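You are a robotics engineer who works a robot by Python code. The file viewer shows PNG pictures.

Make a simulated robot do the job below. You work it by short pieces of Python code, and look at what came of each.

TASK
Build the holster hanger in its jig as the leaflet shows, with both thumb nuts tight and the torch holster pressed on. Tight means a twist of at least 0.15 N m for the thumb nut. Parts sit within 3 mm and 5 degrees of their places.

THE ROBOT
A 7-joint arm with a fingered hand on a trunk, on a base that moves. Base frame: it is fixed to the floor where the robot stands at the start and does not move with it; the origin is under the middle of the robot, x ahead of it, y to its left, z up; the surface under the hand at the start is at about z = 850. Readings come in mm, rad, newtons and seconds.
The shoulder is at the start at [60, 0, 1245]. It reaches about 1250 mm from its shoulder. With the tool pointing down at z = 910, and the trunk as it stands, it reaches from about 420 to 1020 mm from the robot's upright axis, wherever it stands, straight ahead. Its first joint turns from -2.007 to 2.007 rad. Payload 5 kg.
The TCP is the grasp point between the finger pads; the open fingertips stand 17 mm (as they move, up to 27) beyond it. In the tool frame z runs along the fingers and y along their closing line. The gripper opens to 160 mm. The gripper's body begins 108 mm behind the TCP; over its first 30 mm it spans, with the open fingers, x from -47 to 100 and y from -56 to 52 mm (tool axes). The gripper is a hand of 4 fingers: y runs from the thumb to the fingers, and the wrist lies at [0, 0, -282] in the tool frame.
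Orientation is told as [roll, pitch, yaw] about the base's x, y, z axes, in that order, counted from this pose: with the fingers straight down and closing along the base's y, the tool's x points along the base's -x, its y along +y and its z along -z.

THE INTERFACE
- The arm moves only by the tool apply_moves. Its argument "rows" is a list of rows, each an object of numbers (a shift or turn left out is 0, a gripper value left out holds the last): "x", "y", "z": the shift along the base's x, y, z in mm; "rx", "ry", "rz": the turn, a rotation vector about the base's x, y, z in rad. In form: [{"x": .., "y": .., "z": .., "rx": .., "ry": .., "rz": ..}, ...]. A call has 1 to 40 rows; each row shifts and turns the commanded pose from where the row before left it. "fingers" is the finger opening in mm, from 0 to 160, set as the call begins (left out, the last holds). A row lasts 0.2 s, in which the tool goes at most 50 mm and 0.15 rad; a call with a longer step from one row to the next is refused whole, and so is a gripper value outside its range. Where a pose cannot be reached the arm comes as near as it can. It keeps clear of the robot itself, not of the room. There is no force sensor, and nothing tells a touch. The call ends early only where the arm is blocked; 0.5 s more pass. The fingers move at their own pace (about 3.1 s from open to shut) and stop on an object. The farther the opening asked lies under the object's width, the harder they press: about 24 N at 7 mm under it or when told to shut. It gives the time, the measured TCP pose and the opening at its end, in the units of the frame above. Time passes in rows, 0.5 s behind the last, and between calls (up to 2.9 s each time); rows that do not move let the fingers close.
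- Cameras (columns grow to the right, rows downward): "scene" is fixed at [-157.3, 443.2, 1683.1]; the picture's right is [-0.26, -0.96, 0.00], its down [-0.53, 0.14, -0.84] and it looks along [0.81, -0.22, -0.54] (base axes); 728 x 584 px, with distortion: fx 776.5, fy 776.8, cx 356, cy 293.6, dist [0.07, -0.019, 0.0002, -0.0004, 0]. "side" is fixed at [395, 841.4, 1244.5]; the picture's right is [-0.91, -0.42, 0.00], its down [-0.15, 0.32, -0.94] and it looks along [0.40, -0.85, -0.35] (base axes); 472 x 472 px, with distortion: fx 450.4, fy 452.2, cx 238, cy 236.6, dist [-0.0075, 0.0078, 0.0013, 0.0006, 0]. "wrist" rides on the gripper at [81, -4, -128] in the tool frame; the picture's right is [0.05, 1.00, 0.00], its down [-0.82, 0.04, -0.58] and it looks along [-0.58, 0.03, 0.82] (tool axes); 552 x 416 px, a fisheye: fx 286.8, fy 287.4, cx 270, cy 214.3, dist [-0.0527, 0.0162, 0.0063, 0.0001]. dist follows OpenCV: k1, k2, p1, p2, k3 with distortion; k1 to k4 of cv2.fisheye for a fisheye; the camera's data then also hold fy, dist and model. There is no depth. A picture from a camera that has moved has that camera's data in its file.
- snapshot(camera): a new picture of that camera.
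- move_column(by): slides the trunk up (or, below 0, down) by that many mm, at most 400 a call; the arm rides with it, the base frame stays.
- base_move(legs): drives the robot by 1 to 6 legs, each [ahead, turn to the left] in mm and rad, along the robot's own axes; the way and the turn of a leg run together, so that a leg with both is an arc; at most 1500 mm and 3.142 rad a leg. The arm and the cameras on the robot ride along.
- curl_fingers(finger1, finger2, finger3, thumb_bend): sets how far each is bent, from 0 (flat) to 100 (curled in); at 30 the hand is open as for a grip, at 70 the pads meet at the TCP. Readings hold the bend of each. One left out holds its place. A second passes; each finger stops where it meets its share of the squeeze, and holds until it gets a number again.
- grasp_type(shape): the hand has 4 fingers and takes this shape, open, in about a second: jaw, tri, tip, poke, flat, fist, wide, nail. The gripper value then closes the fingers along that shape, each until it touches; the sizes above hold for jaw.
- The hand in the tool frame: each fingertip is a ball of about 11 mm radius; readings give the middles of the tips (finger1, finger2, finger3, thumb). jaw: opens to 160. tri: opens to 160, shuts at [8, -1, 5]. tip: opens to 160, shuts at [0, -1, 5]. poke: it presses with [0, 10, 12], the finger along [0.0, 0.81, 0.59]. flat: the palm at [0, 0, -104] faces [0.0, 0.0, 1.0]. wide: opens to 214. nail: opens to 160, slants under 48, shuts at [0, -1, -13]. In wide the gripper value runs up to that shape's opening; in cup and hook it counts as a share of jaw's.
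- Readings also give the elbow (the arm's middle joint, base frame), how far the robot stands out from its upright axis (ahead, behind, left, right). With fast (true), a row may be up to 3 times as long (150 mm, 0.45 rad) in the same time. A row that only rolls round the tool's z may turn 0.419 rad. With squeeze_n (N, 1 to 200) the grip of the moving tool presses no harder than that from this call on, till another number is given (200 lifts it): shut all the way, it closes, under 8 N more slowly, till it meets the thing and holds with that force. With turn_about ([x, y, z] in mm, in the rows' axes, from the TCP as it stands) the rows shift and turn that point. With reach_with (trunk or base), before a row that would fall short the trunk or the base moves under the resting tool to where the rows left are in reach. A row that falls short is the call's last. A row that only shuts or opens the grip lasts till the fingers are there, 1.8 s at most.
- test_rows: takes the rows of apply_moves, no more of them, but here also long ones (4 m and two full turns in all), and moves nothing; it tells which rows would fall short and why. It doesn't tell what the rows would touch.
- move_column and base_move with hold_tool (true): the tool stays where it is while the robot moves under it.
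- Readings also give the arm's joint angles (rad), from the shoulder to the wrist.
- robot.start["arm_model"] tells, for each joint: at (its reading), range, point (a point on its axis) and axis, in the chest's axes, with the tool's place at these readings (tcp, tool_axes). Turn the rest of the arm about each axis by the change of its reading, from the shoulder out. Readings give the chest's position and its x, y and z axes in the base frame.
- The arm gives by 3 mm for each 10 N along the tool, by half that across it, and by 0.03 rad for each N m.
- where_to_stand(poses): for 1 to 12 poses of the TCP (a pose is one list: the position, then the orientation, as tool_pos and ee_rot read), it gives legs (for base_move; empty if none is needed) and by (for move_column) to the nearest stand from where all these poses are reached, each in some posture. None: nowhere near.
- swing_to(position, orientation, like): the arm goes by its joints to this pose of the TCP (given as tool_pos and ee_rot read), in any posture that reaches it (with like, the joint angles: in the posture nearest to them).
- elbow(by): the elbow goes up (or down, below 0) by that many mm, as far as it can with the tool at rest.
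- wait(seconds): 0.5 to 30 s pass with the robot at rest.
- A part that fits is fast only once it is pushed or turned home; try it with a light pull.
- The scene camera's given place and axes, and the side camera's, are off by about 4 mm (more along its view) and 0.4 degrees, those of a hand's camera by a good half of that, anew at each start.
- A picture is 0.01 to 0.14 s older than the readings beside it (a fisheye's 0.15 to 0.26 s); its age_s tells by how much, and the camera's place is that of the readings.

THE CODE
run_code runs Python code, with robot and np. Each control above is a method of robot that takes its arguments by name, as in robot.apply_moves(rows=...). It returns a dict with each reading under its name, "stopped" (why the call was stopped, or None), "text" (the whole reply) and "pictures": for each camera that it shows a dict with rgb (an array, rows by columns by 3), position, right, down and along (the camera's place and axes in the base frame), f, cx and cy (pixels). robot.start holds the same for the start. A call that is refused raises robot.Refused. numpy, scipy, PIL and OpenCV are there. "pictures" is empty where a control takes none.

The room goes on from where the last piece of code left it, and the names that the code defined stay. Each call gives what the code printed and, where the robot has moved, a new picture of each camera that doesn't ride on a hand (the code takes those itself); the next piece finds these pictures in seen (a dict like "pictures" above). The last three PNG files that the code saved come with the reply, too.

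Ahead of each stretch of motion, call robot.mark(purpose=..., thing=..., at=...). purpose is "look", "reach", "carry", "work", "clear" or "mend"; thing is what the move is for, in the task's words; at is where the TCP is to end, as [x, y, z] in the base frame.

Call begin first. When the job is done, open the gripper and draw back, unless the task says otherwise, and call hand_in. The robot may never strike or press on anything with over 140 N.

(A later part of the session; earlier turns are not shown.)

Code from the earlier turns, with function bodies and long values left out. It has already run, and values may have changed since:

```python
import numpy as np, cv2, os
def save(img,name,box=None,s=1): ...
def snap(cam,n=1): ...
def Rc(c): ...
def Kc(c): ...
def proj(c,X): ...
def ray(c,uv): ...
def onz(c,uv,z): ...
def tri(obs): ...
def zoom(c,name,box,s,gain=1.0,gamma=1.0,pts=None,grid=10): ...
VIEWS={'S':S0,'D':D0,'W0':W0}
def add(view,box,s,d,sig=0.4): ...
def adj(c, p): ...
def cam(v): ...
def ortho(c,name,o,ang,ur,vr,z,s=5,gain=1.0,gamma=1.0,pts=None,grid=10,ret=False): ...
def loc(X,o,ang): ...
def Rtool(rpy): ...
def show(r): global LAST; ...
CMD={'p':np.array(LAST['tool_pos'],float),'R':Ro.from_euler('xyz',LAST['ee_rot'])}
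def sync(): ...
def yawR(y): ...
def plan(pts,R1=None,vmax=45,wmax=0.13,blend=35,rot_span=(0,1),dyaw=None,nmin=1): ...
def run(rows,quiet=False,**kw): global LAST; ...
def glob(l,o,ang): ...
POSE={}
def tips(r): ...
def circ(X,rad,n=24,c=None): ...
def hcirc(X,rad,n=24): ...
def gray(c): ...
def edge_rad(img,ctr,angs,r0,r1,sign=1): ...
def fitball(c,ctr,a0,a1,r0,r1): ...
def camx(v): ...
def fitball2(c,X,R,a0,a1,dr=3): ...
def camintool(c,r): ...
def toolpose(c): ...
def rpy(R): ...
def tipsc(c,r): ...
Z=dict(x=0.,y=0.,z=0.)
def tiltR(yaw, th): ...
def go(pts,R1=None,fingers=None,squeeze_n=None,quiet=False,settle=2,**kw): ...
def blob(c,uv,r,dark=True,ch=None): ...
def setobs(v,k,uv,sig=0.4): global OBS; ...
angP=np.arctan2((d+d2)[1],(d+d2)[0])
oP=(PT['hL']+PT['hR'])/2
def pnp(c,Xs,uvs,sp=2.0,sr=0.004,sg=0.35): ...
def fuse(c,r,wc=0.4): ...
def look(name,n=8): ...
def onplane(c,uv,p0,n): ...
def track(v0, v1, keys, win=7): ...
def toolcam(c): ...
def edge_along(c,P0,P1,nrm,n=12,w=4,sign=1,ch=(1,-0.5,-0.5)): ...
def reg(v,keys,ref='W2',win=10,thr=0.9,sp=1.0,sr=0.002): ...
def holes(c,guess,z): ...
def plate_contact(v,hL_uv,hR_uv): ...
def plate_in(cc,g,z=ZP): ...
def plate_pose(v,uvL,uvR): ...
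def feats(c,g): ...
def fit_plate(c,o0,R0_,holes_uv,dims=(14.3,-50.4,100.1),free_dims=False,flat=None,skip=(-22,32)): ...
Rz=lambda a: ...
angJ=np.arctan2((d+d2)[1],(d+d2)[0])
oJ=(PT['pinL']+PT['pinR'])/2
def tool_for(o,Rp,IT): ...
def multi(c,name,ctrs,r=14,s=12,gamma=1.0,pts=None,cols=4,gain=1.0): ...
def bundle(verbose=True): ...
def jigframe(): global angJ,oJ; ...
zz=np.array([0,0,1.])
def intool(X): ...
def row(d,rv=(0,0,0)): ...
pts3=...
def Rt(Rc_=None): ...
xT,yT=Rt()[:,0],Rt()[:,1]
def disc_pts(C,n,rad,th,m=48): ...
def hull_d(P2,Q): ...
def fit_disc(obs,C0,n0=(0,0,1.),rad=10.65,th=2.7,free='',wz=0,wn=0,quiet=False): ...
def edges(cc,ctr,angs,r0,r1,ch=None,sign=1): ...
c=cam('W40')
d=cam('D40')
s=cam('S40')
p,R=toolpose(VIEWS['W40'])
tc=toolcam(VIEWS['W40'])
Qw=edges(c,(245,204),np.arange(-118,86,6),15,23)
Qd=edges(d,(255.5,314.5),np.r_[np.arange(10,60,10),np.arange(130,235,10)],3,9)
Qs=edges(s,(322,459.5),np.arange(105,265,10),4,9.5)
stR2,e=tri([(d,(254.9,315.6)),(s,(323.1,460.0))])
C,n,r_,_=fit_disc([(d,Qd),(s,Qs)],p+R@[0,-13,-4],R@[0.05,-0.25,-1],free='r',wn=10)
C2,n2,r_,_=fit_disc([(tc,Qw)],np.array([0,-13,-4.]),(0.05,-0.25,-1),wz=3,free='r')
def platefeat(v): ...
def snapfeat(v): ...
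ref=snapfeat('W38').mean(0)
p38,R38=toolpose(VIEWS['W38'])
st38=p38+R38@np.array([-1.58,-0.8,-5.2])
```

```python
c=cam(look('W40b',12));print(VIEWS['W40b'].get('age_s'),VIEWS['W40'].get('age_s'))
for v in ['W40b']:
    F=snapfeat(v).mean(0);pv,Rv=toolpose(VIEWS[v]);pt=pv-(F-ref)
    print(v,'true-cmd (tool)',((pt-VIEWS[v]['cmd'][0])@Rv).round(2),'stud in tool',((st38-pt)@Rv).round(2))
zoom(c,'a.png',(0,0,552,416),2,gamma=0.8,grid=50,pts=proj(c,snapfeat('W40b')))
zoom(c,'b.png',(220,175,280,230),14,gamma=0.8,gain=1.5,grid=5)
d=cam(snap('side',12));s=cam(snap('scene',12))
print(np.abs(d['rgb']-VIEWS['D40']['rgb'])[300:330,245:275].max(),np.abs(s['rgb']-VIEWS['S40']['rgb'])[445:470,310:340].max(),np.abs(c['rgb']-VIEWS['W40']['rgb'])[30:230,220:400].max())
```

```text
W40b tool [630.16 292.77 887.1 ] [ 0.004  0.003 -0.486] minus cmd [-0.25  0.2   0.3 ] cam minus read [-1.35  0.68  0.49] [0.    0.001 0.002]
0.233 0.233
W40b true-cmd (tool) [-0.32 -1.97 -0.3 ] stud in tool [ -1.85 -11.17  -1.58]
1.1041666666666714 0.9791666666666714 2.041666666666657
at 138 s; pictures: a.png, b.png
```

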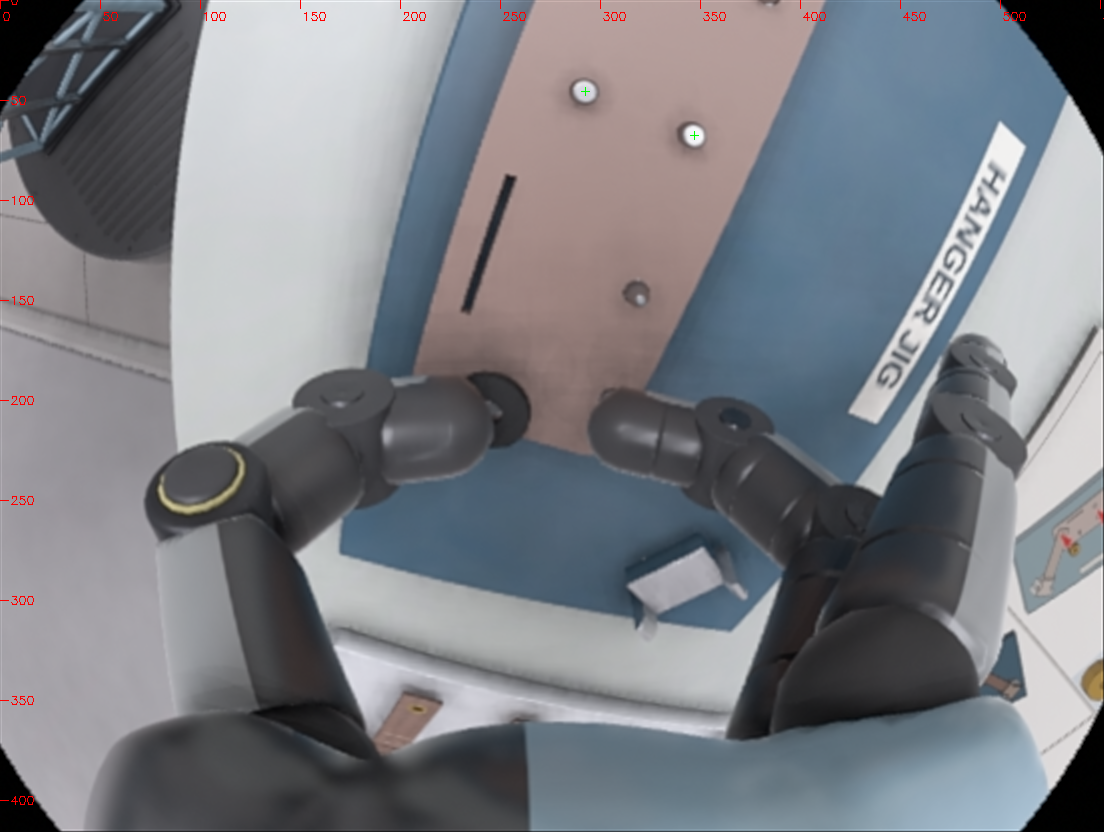

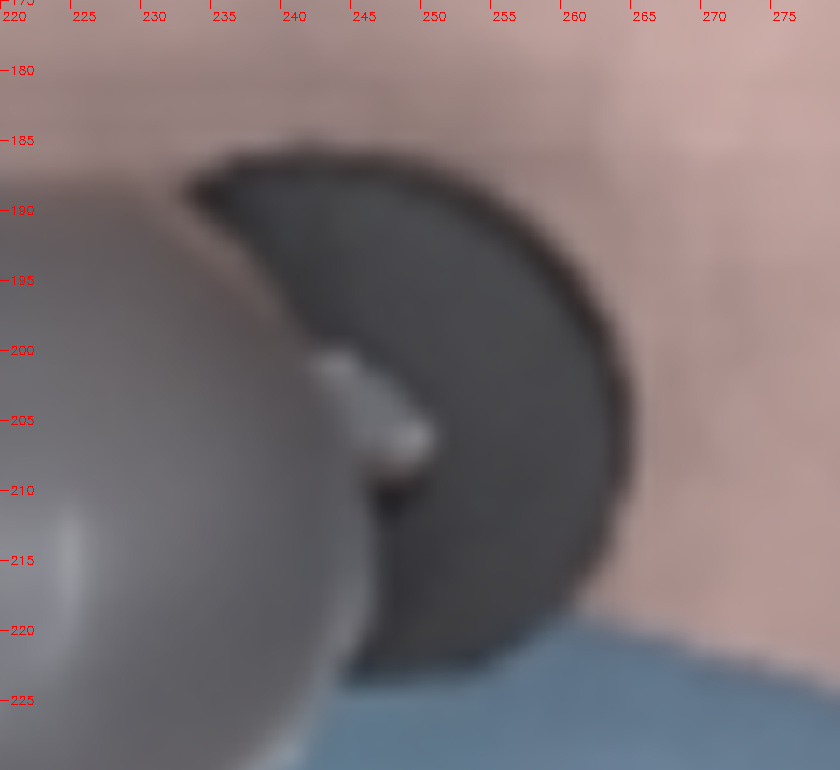

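```python
run([row(-1.4*xT-0.5*yT),row(-0.9*xT-0.3*yT-0.8*zz),dict(Z),dict(Z),dict(Z)])
def wcheck(k):
    c=cam(look('W'+k));VIEWS['D'+k]=snap('side',16);VIEWS['S'+k]=snap('scene',16);d=cam('D'+k);s=cam('S'+k)
    zoom(c,'b.png',(220,175,280,230),14,gamma=0.8,gain=1.5,grid=5)
    return c,d,s
c,d,s=wcheck('41');p,R=toolpose(VIEWS['W41'])
C=C+Rt()@np.array([-2.3,-0.8,0.8])
Qd=edges(d,proj(d,C)[0],np.r_[np.arange(10,60,10),np.arange(130,235,10)],3,9)
Qs=edges(s,proj(s,C)[0],np.arange(105,255,10),4,9.5)
C,n,r_,_=fit_disc([(d,Qd),(s,Qs)],C,R@[0.07,-0.17,-1],rad=10.9,wn=10)
print('washer-stud (tool axes)',(C-stR2)@R,n@R)
F=snapfeat('W41').mean(0);pt=p-(F-ref);print('stud in tool',((st38-pt)@R).round(2))
zoom(d,'c.png',(245,298,278,326),20,gamma=0.7,gain=1.5,grid=5,pts=np.r_[Qd,proj(d,C)])
zoom(s,'a.png',(308,443,343,473),20,gamma=0.7,gain=1.5,grid=5,pts=np.r_[Qs,proj(s,C)])
```

```text
t 139.2 pos [630.8, 292.6, 884.8] rot [0.004, 0.002, -0.487] w 24.0 stop None
  tips [[30.3, 125.4, -15.2], [0.3, 22.6, -12.3], [-29.7, 124.8, -14.8], [-0.3, -25.3, -13.0]] bend [1.0, 70.0, 1.0, 55.0] 
  q [-0.86, 0.777, 0.089, 1.953, -0.147, 0.415, -0.007]
  cmd [632.1 290.8 886. ] [ 0.     0.    -0.493] err [-1.3  1.8 -1.2]
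W41 tool [631.09 292.28 884.86] [ 0.003  0.002 -0.485] minus cmd [-0.97  1.5  -1.14] cam minus read [ 0.72 -0.8   0.15] [-0.001  0.     0.003]
disc rms px 0.18 r 10.9 t 2.7
washer-stud (tool axes) [ 1.218 -0.999 -0.342] [ 0.029 -0.128 -0.991]
stud in tool [ -1.03 -12.41  -3.81]
at 139 s; pictures: scene, side, b.png, c.png, a.png
```

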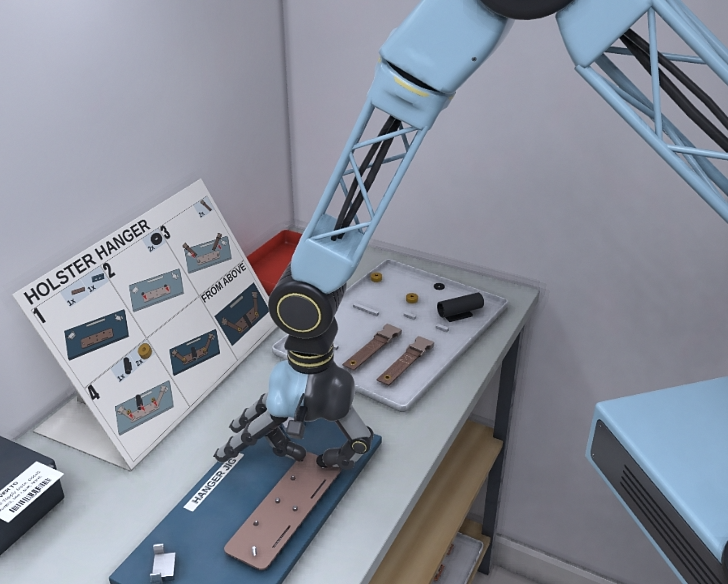

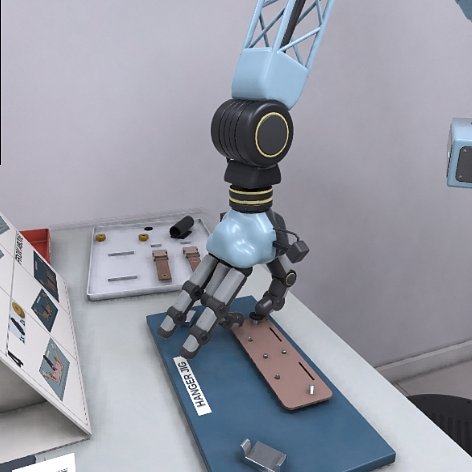

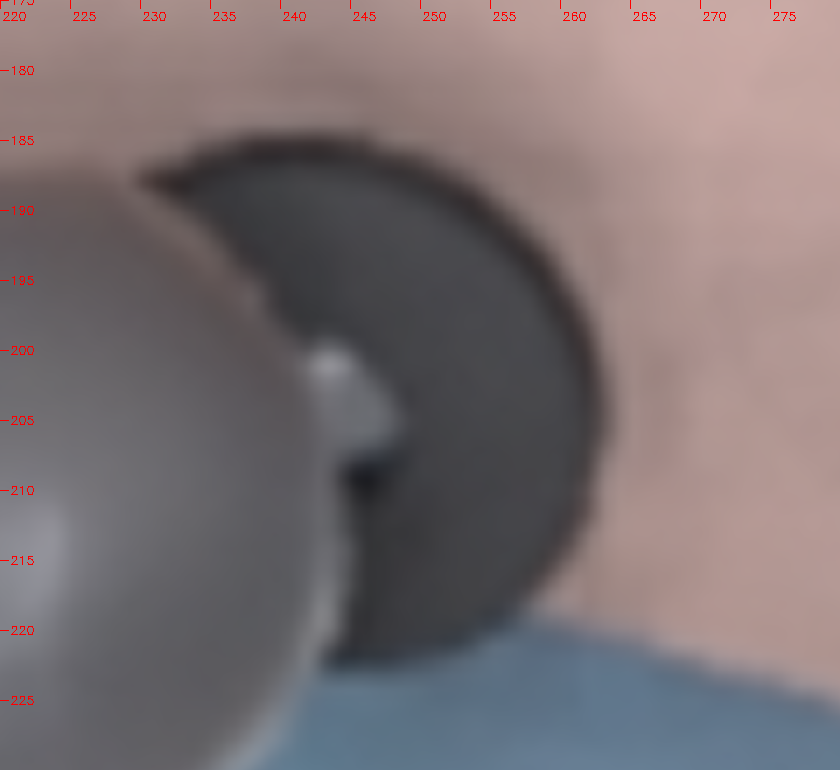

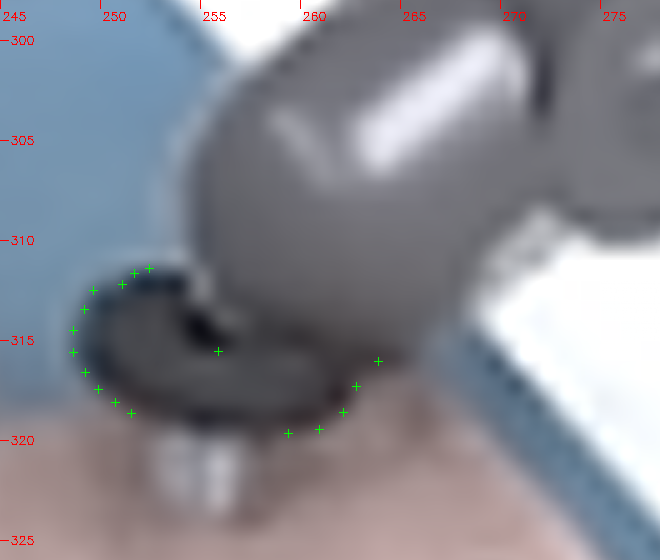

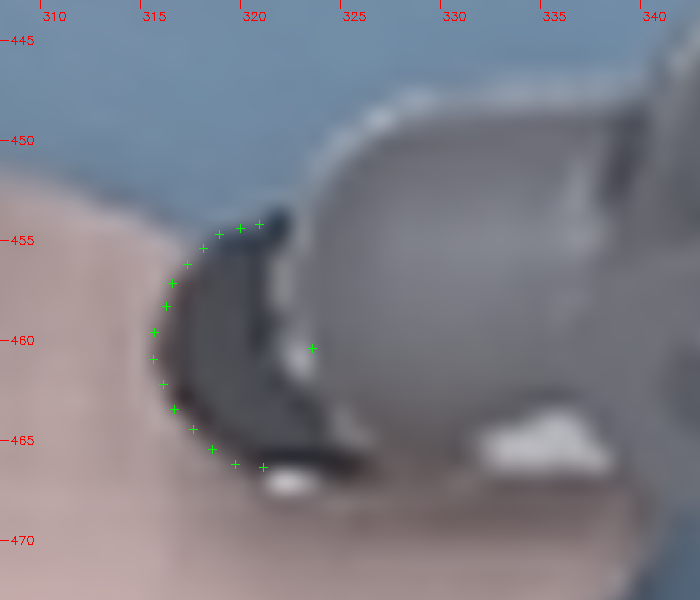

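```python
run([row(-0.4*xT+0.4*yT-1.2*zz),row(-0.2*xT+0.2*yT-1.2*zz),row(-1.1*zz),dict(Z),dict(Z),dict(Z)])
c,d,s=wcheck('42');p,R=toolpose(VIEWS['W42'])
C=C+Rt()@np.array([-0.5,0.5,3.2])
Qd=edges(d,proj(d,C)[0],np.r_[np.arange(20,70,10),np.arange(130,235,10)],3,9)
Qs=edges(s,proj(s,C)[0],np.arange(105,245,10),4,9.5)
C,n,r_,_=fit_disc([(d,Qd),(s,Qs)],C,R@[0.07,-0.17,-1],rad=10.9,wn=5)
print('washer-stud (tool axes)',(C-stR2)@R,n@R)
zoom(d,'c.png',(245,298,278,326),20,gamma=0.7,gain=1.5,grid=5,pts=np.r_[Qd,proj(d,C)])
zoom(s,'a.png',(308,443,343,473),20,gamma=0.7,gain=1.5,grid=5,pts=np.r_[Qs,proj(s,C)])
```

```text
t 140.7 pos [633.1, 291.8, 883.1] rot [0.004, 0.002, -0.487] w 24.0 stop None
  tips [[30.3, 125.4, -15.2], [0.3, 22.6, -12.3], [-29.7, 124.8, -14.8], [-0.2, -25.2, -14.1]] bend [1.0, 70.0, 1.0, 55.0] 
  q [-0.859, 0.782, 0.087, 1.95, -0.147, 0.412, -0.009]
  cmd [632.9 291.  882.5] [ 0.     0.    -0.493] err [0.2 0.8 0.6]
W42 tool [631.78 292.28 883.28] [ 0.005  0.002 -0.486] minus cmd [-1.09  1.25  0.78] cam minus read [-3.3   1.2   0.44] [0.001 0.    0.002]
disc rms px 0.13 r 10.9 t 2.7
washer-stud (tool axes) [0.391 0.48  1.788] [ 0.075 -0.181 -0.981]
at 141 s; pictures: scene, side, b.png, c.png, a.png
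```

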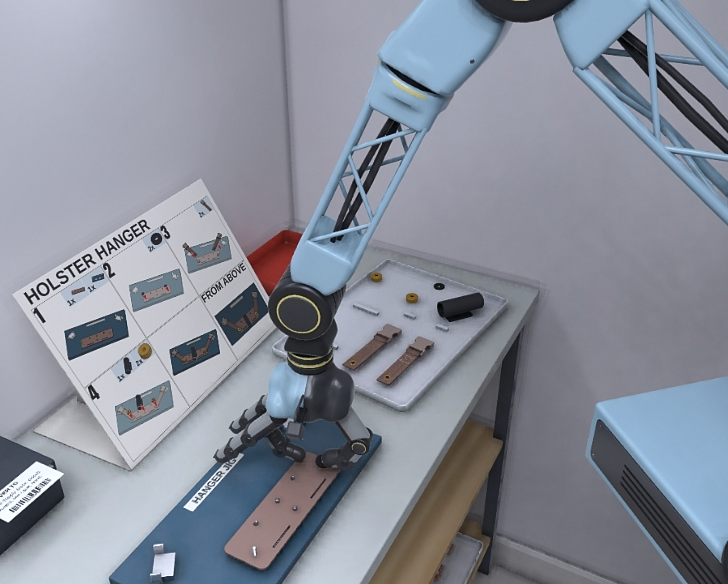

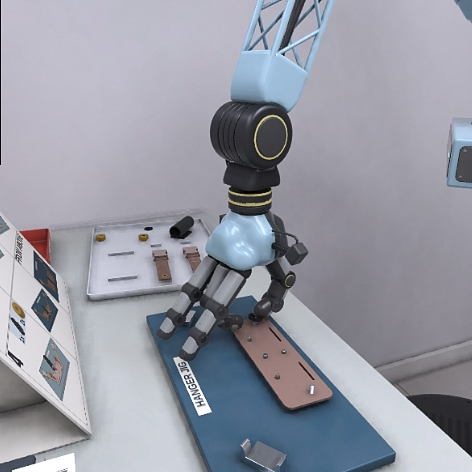

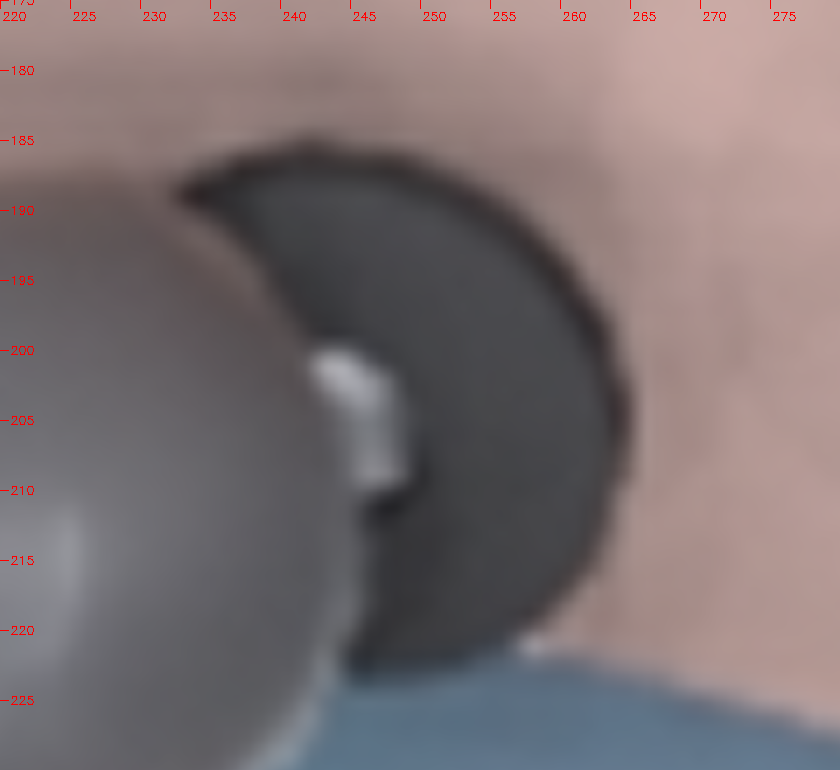

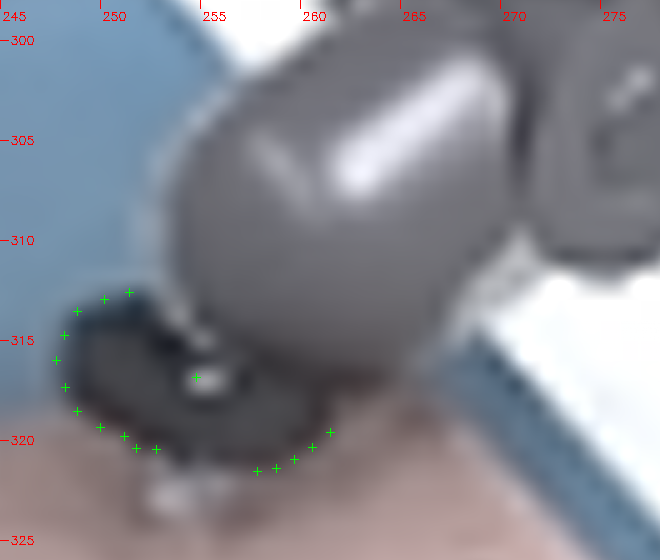

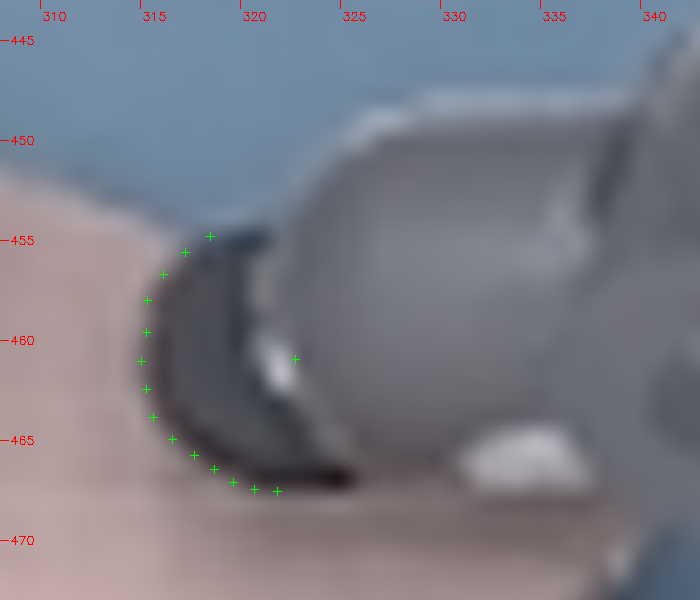

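```python
run([row(-1.0*yT-1.5*zz),row(-2.5*yT-1.2*zz),row(-3.0*yT-0.6*zz),row(-3.0*yT),row(-2.5*yT),dict(Z),dict(Z)])
c,d,s=wcheck('43')
zoom(c,'b.png',(210,165,310,235),9,gamma=0.8,gain=1.3,grid=10)
zoom(d,'c.png',(240,298,278,330),20,gamma=0.7,gain=1.3,grid=5)
```

```text
t 142.2 pos [626.0, 279.8, 879.7] rot [0.004, 0.002, -0.487] w 24.2 stop None
  tips [[30.3, 125.4, -15.2], [0.3, 22.6, -12.3], [-29.7, 124.8, -14.8], [0.2, -24.4, -14.1]] bend [1.0, 70.0, 1.0, 55.0] 
  q [-0.857, 0.777, 0.086, 1.979, -0.15, 0.387, -0.007]
  cmd [627.2 280.5 879.2] [ 0.     0.    -0.493] err [-1.2 -0.7  0.5]
W43 tool [626.26 280.35 879.95] [ 0.004  0.002 -0.485] minus cmd [-0.93 -0.11  0.75] cam minus read [0.65 1.36 0.62] [0.    0.    0.003]
at 142 s; pictures: scene, side, b.png, c.png
```

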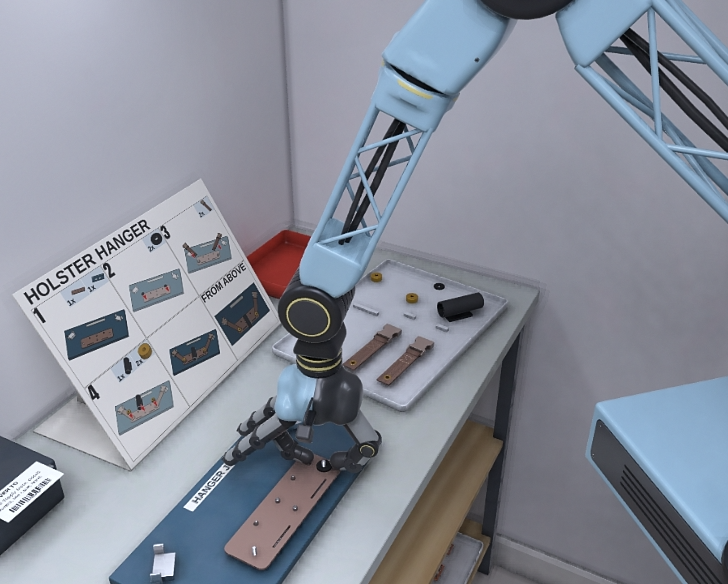

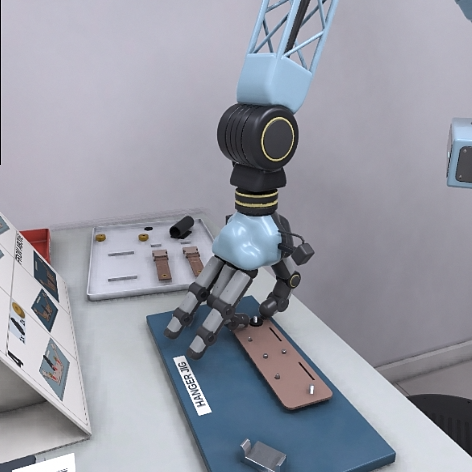

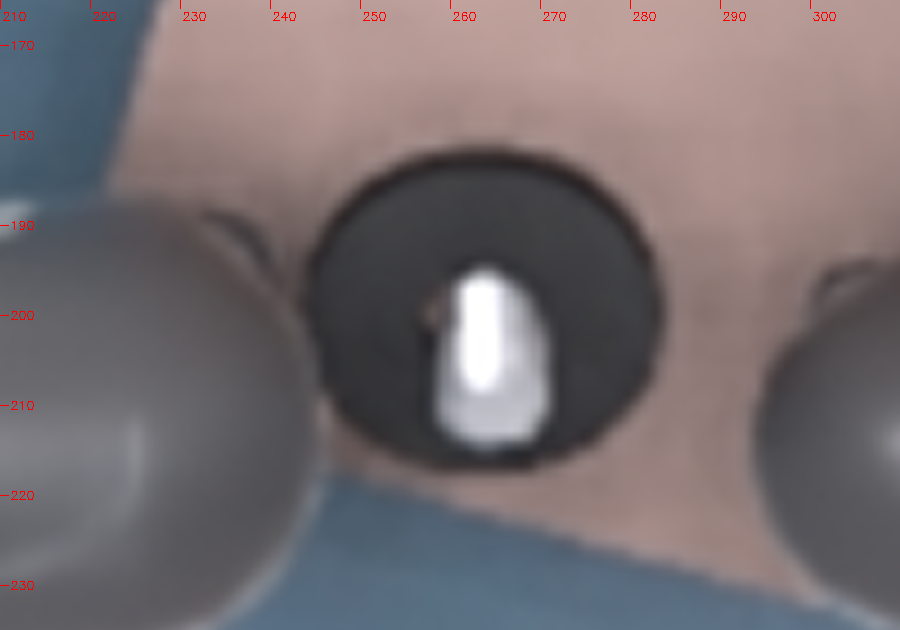

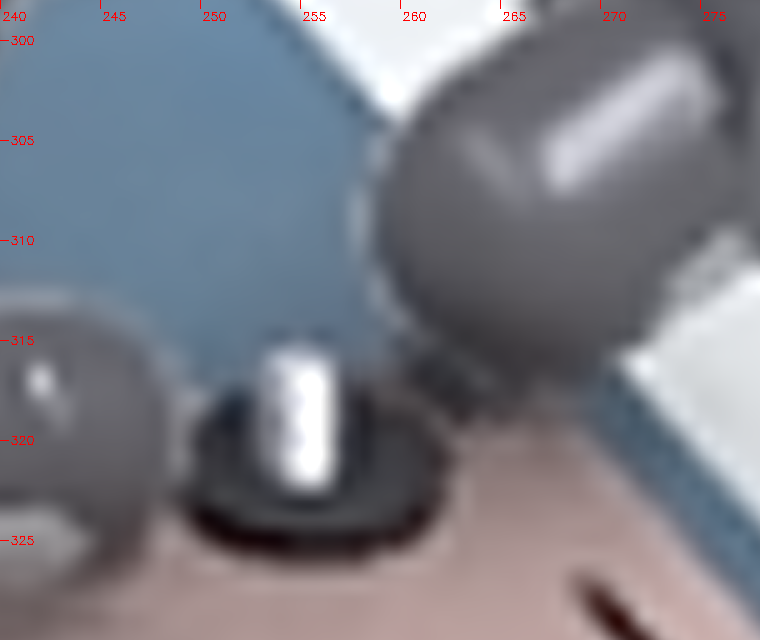

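```python
s=cam('S43');d=cam('D43')
u1=blob(s,(439.5,286.5),7);u2=blob(d,(149,228),6);X,e=tri([(s,u1),(d,u2)]);print(u1,u2,X,loc(X,oP,angP),e, loc(onz(s,u1,856)[0],oP,angP))
s0=cam('S');print(loc(onz(s0,blob(s0,(440,287),7),856)[0],oP,angP))
for uv in [(541,290),(300,226),(420,256)]: print(uv,loc(onz(s,uv,851)[0],oP,angP).round(0))
ortho(s,'a.png',oP,angP,(60,400),(-330,160),851,s=2.2,grid=20)
ortho(cam('W31'),'b.png',oP,angP,(140,380),(-330,-40),851,s=3,grid=20)
```

```text
[438.809 285.973] [148.077 228.192] [1067.156  -60.92   855.489] [221.356 -87.392 855.489] [array([ 0.04, -0.01]), array([-0.06, -0.03])] [220.805 -87.649 856.   ]
[214.061 -90.986 856.   ]
(541, 290) [ 332. -257.  851.]
(300, 226) [267. 306. 851.]
(420, 256) [309.  10. 851.]
at 142 s; pictures: a.png, b.png
```

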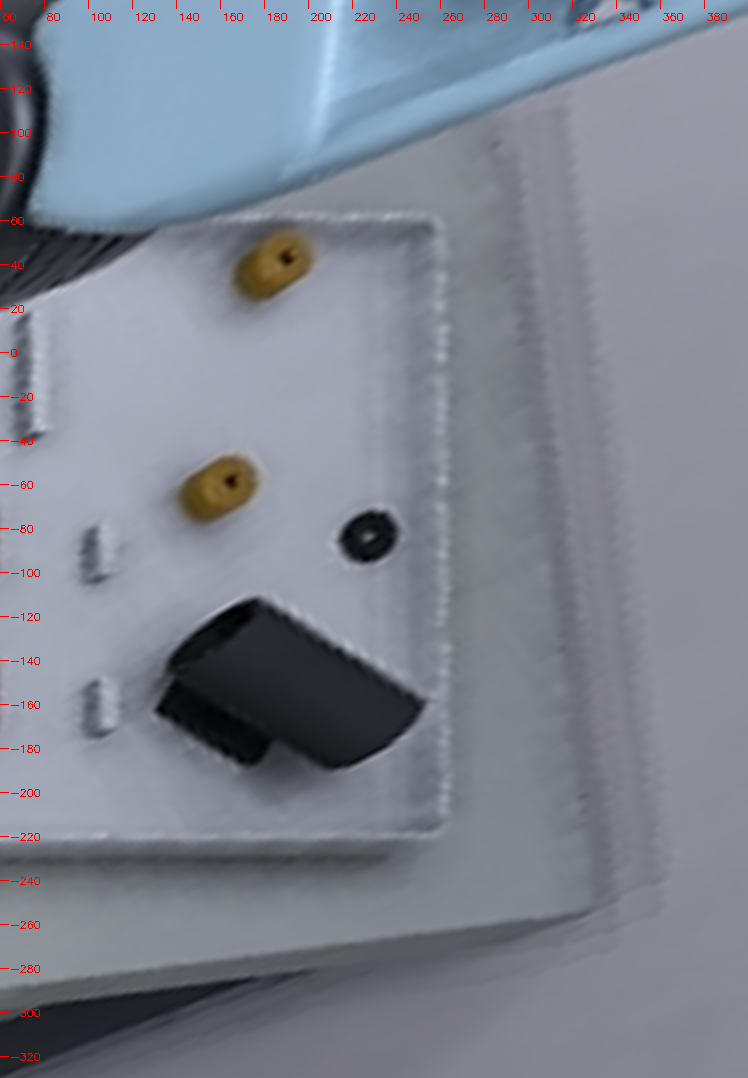

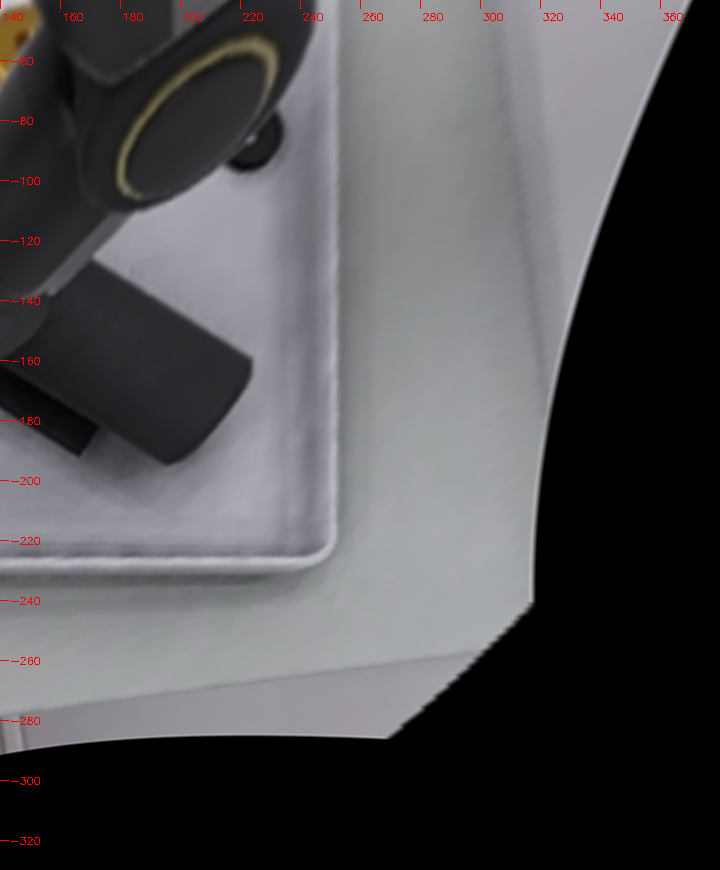

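```python
w2=X.copy();w2[2]=854.8
R1=yawR(angP+np.radians(-4))
p1=w2-Rt(R1)@np.array([0,-1.5,0])+40*zz
rows=plan([CMD['p']+[0,0,70],p1+[-40,25,50],p1],R1,rot_span=(0.1,0.9),blend=50)
print(robot.test_rows(rows=rows)['text'])
robot.mark(purpose='reach',thing='washer',at=[float(w2[0]),float(w2[1]),855.0])
run(rows+[dict(Z)]*3,fingers=21)
c=cam(look('W44'))
zoom(c,'a.png',(0,0,552,416),2,gamma=0.8,pts=proj(c,[w2]),grid=50)
ortho(c,'b.png',oP,angP,(100,330),(-230,80),856,s=3.2,grid=20)
```

```text
every row is in reach
fingertips at the last pose, as now bent (base frame): [[1152.0, 37.0, 911.0], [1087.0, -46.0, 907.0], [1187.0, -12.0, 911.0], [1048.0, -73.0, 909.0]]
t 146.1 pos [1068.2, -61.0, 894.6] rot [0.003, -0.003, -0.948] w 21.0 stop None
  tips [[30.3, 125.4, -15.2], [0.2, 21.2, -11.7], [-29.7, 124.8, -14.8], [-0.3, -24.5, -13.2]] bend [2.0, 70.0, 1.0, 55.0] 
  q [-0.138, 1.009, 0.033, 1.353, -0.042, 0.777, -0.415]
  cmd [1068.4  -60.1  894.8] [ 0.     0.    -0.954] err [-0.2 -0.9 -0.2]
W44 tool [1067.76  -60.88  895.24] [ 0.002 -0.003 -0.948] minus cmd [-0.62 -0.83  0.44] cam minus read [-1.1   0.29  1.6 ] [-0.001 -0.001  0.001]
at 146 s; pictures: scene, side, a.png, b.png
```

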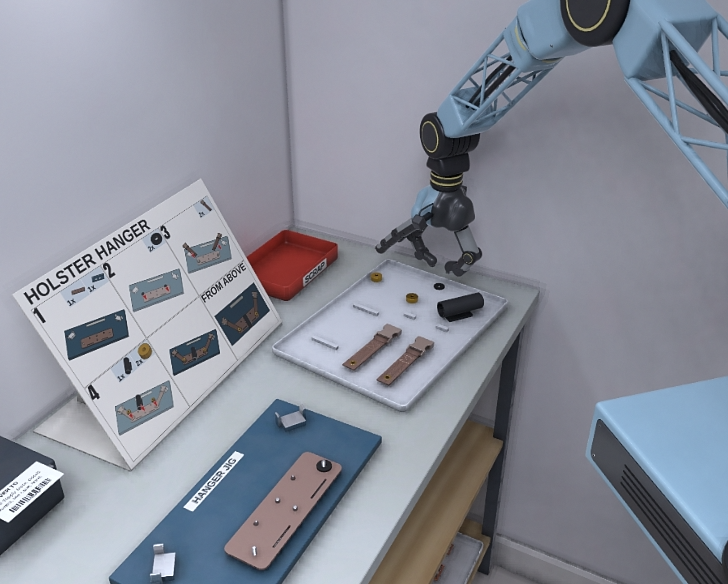

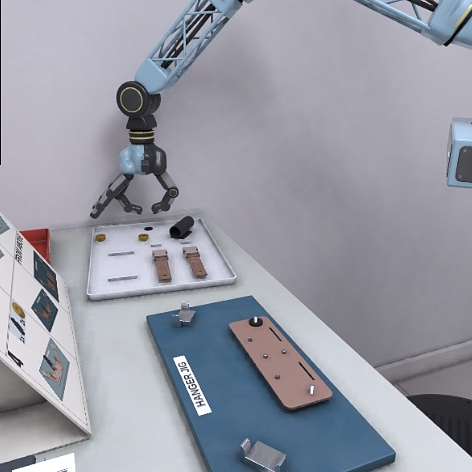

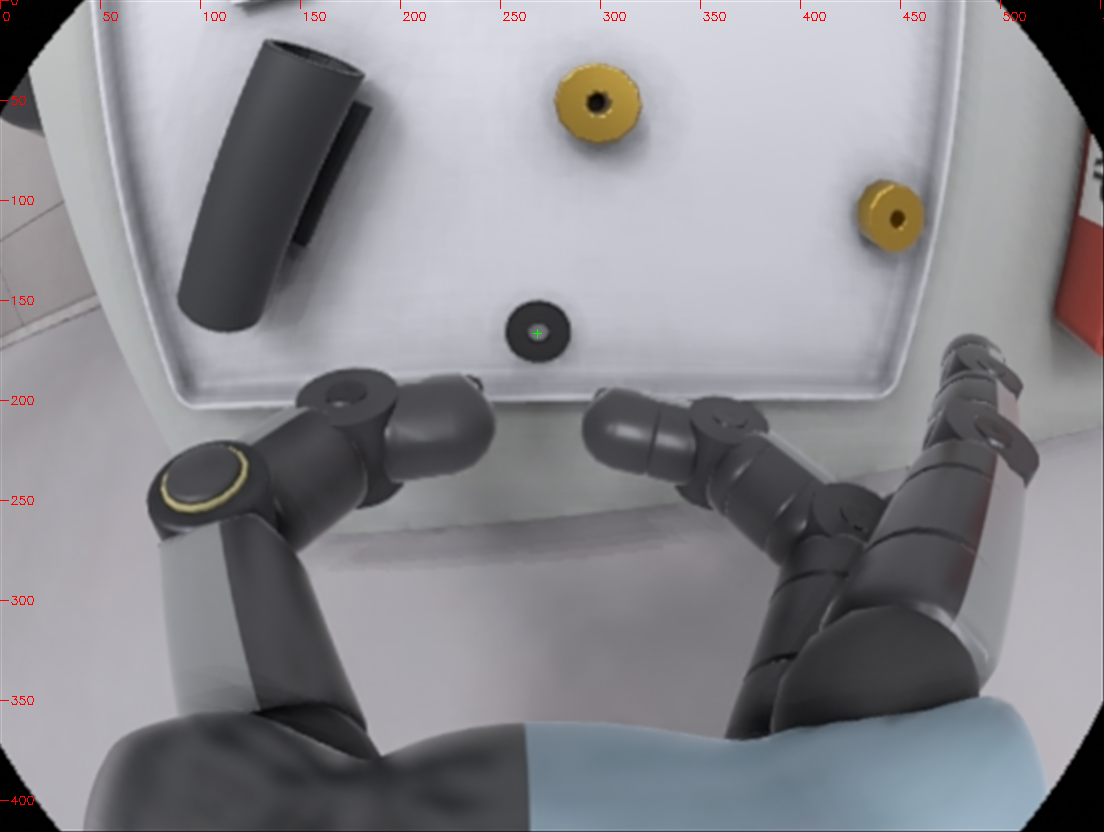

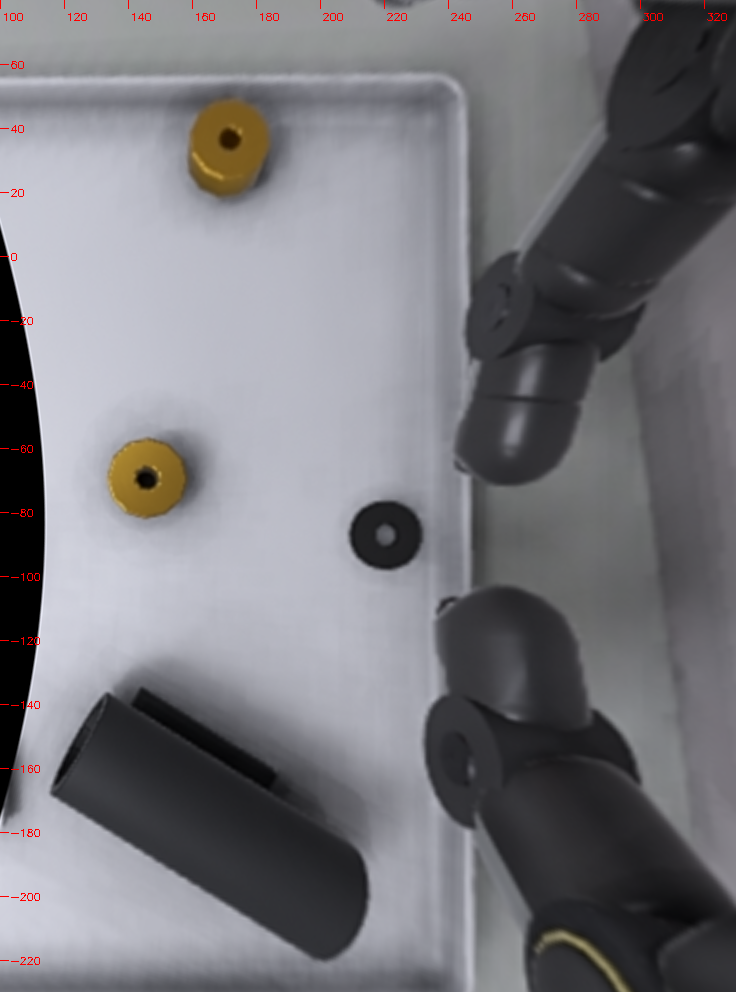

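```python
p,R=toolpose(VIEWS['W44']);err=p-CMD['p']
uv=blob(c,(269,166),7,dark=False);w2=onz(c,uv,856.2)[0];print(loc(w2,oP,angP))
R1=tiltR(angP+np.radians(-4),0.028)
tgt=w2-Rt(R1)@np.array([0,0.5,0]);tgt[2]=854.7
p1=tgt-err*[1,1,0]-0.7*zz
rows=plan([p1+[0,0,14],p1+[0,0,4]],R1,vmax=14,blend=10)+[row(-2*zz),row(-2*zz),dict(Z),dict(Z),dict(Z)]
run(rows)
c=cam(look('W45'))
zoom(c,'a.png',(0,0,552,416),2,gamma=0.8,grid=50)
zoom(c,'b.png',(215,160,315,235),10,gamma=0.6,grid=10)
d=cam(snap('side',10));zoom(d,'c.png',(80,180,200,260),8,gamma=0.8)
```

```text
[220.259 -87.04  856.2  ]
t 148.0 pos [1066.6, -59.7, 853.9] rot [0.025, -0.002, -0.954] w 21.0 stop None
  tips [[30.3, 125.4, -15.2], [0.2, 21.2, -11.7], [-29.7, 124.8, -14.8], [-0.3, -24.5, -13.2]] bend [2.0, 70.0, 1.0, 55.0] 
  q [-0.133, 1.058, 0.04, 1.361, -0.038, 0.698, -0.415]
  cmd [1066.9  -59.3  854. ] [ 0.028  0.    -0.954] err [-0.3 -0.4 -0.1]
W45 tool [1066.18  -59.59  854.1 ] [ 0.026 -0.002 -0.953] minus cmd [-0.76 -0.29  0.1 ] cam minus read [-1.05  0.27  0.51] [ 0.001 -0.     0.001]
at 148 s; pictures: scene, side, a.png, b.png, c.png
```

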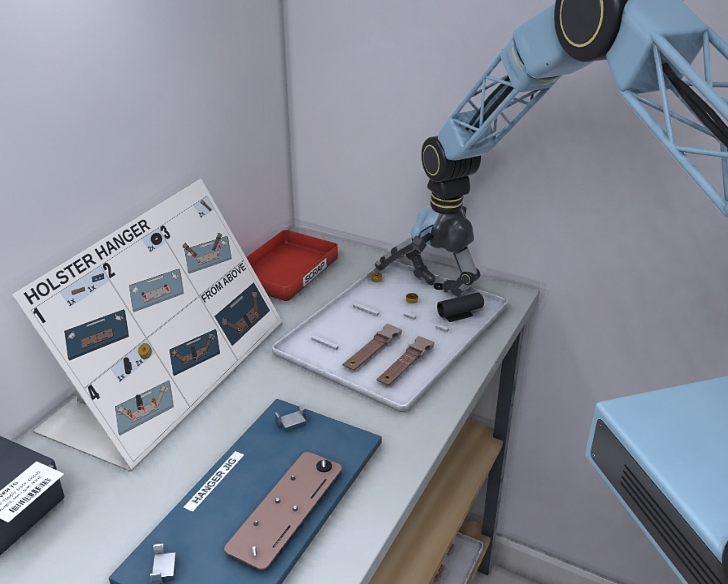

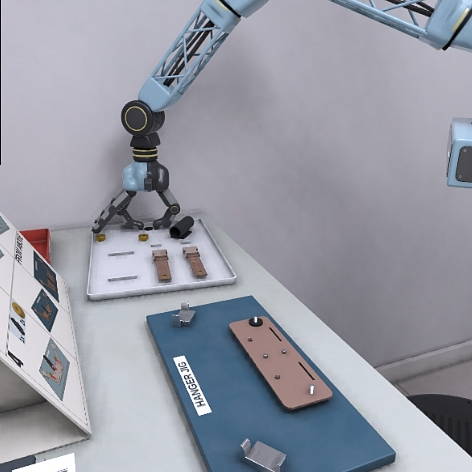

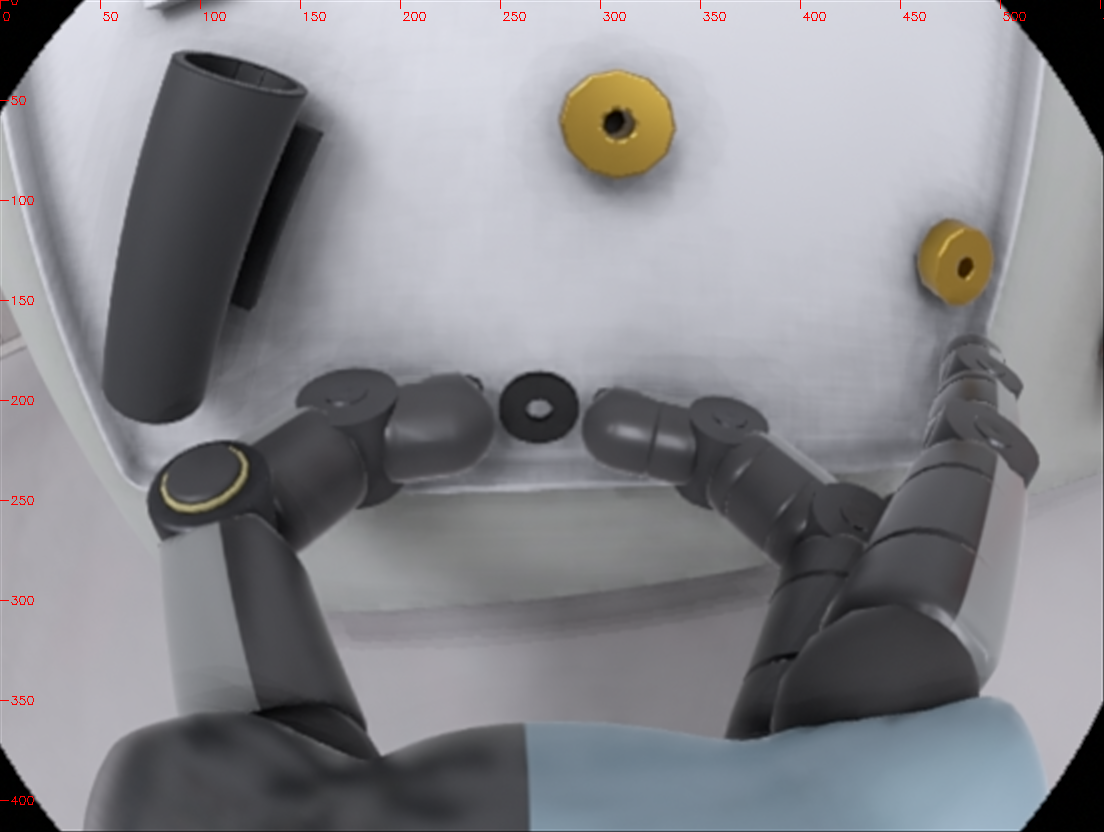

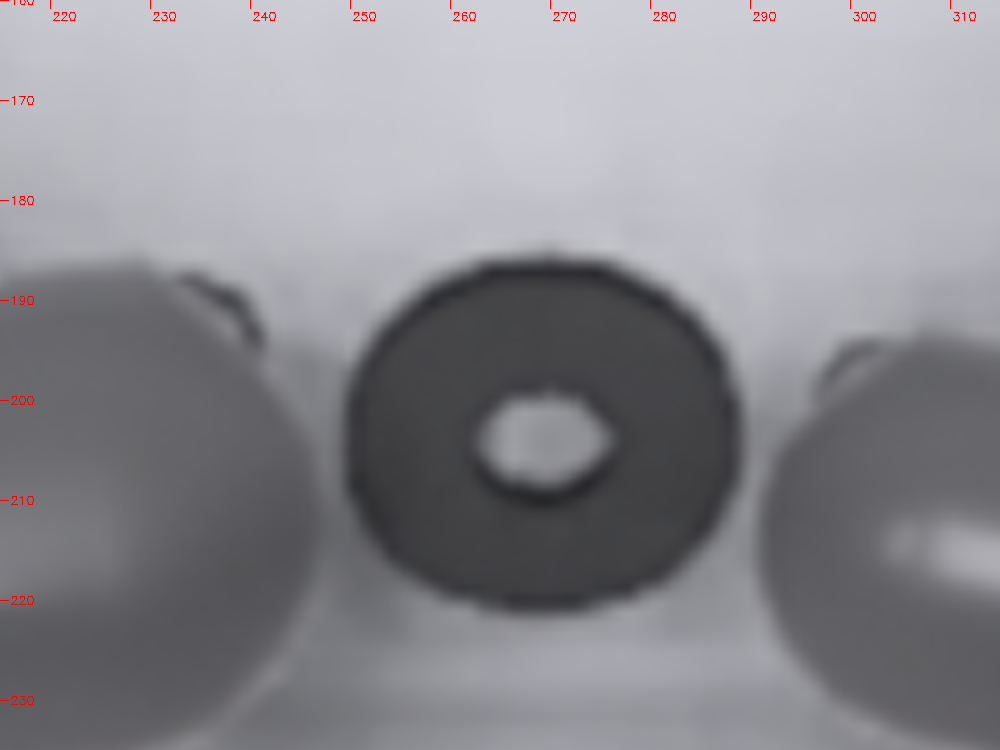

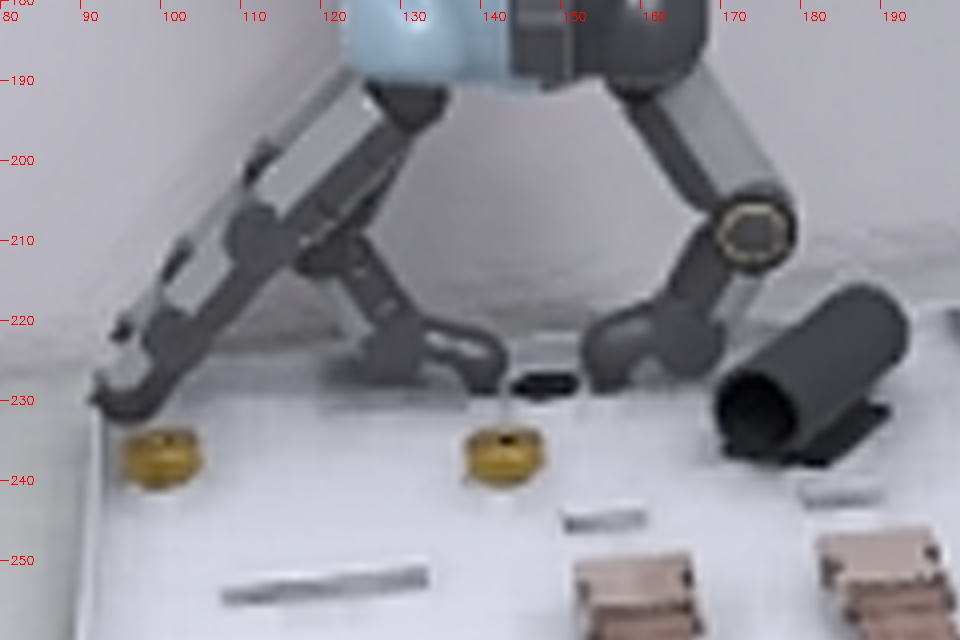

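```python
run([row(-1.4*zz),dict(Z),dict(Z),dict(Z),dict(Z)],fingers=0,squeeze_n=5)
c=cam(look('W46'))
zoom(c,'b.png',(215,160,315,235),10,gamma=0.6,grid=10)
d=cam(snap('side',10));zoom(d,'c.png',(80,180,200,260),8,gamma=0.8)
```

```text
t 149.5 pos [1066.6, -59.9, 853.4] rot [0.033, -0.002, -0.955] w 11.4 stop None
  tips [[29.7, 113.4, -7.5], [-0.5, 16.1, -11.2], [-29.9, 111.4, -4.1], [0.6, -19.6, -14.0]] bend [11.0, 72.0, 13.0, 57.0] 
  q [-0.129, 1.056, 0.044, 1.367, -0.037, 0.691, -0.419]
  cmd [1066.9  -59.3  852.6] [ 0.028  0.    -0.954] err [-0.3 -0.6  0.8]
W46 tool [1066.78  -59.88  853.36] [ 0.032 -0.001 -0.954] minus cmd [-0.17 -0.57  0.76] cam minus read [ 0.45  0.06 -0.1 ] [-0.002  0.002  0.001]
at 149 s; pictures: scene, side, b.png, c.png
```

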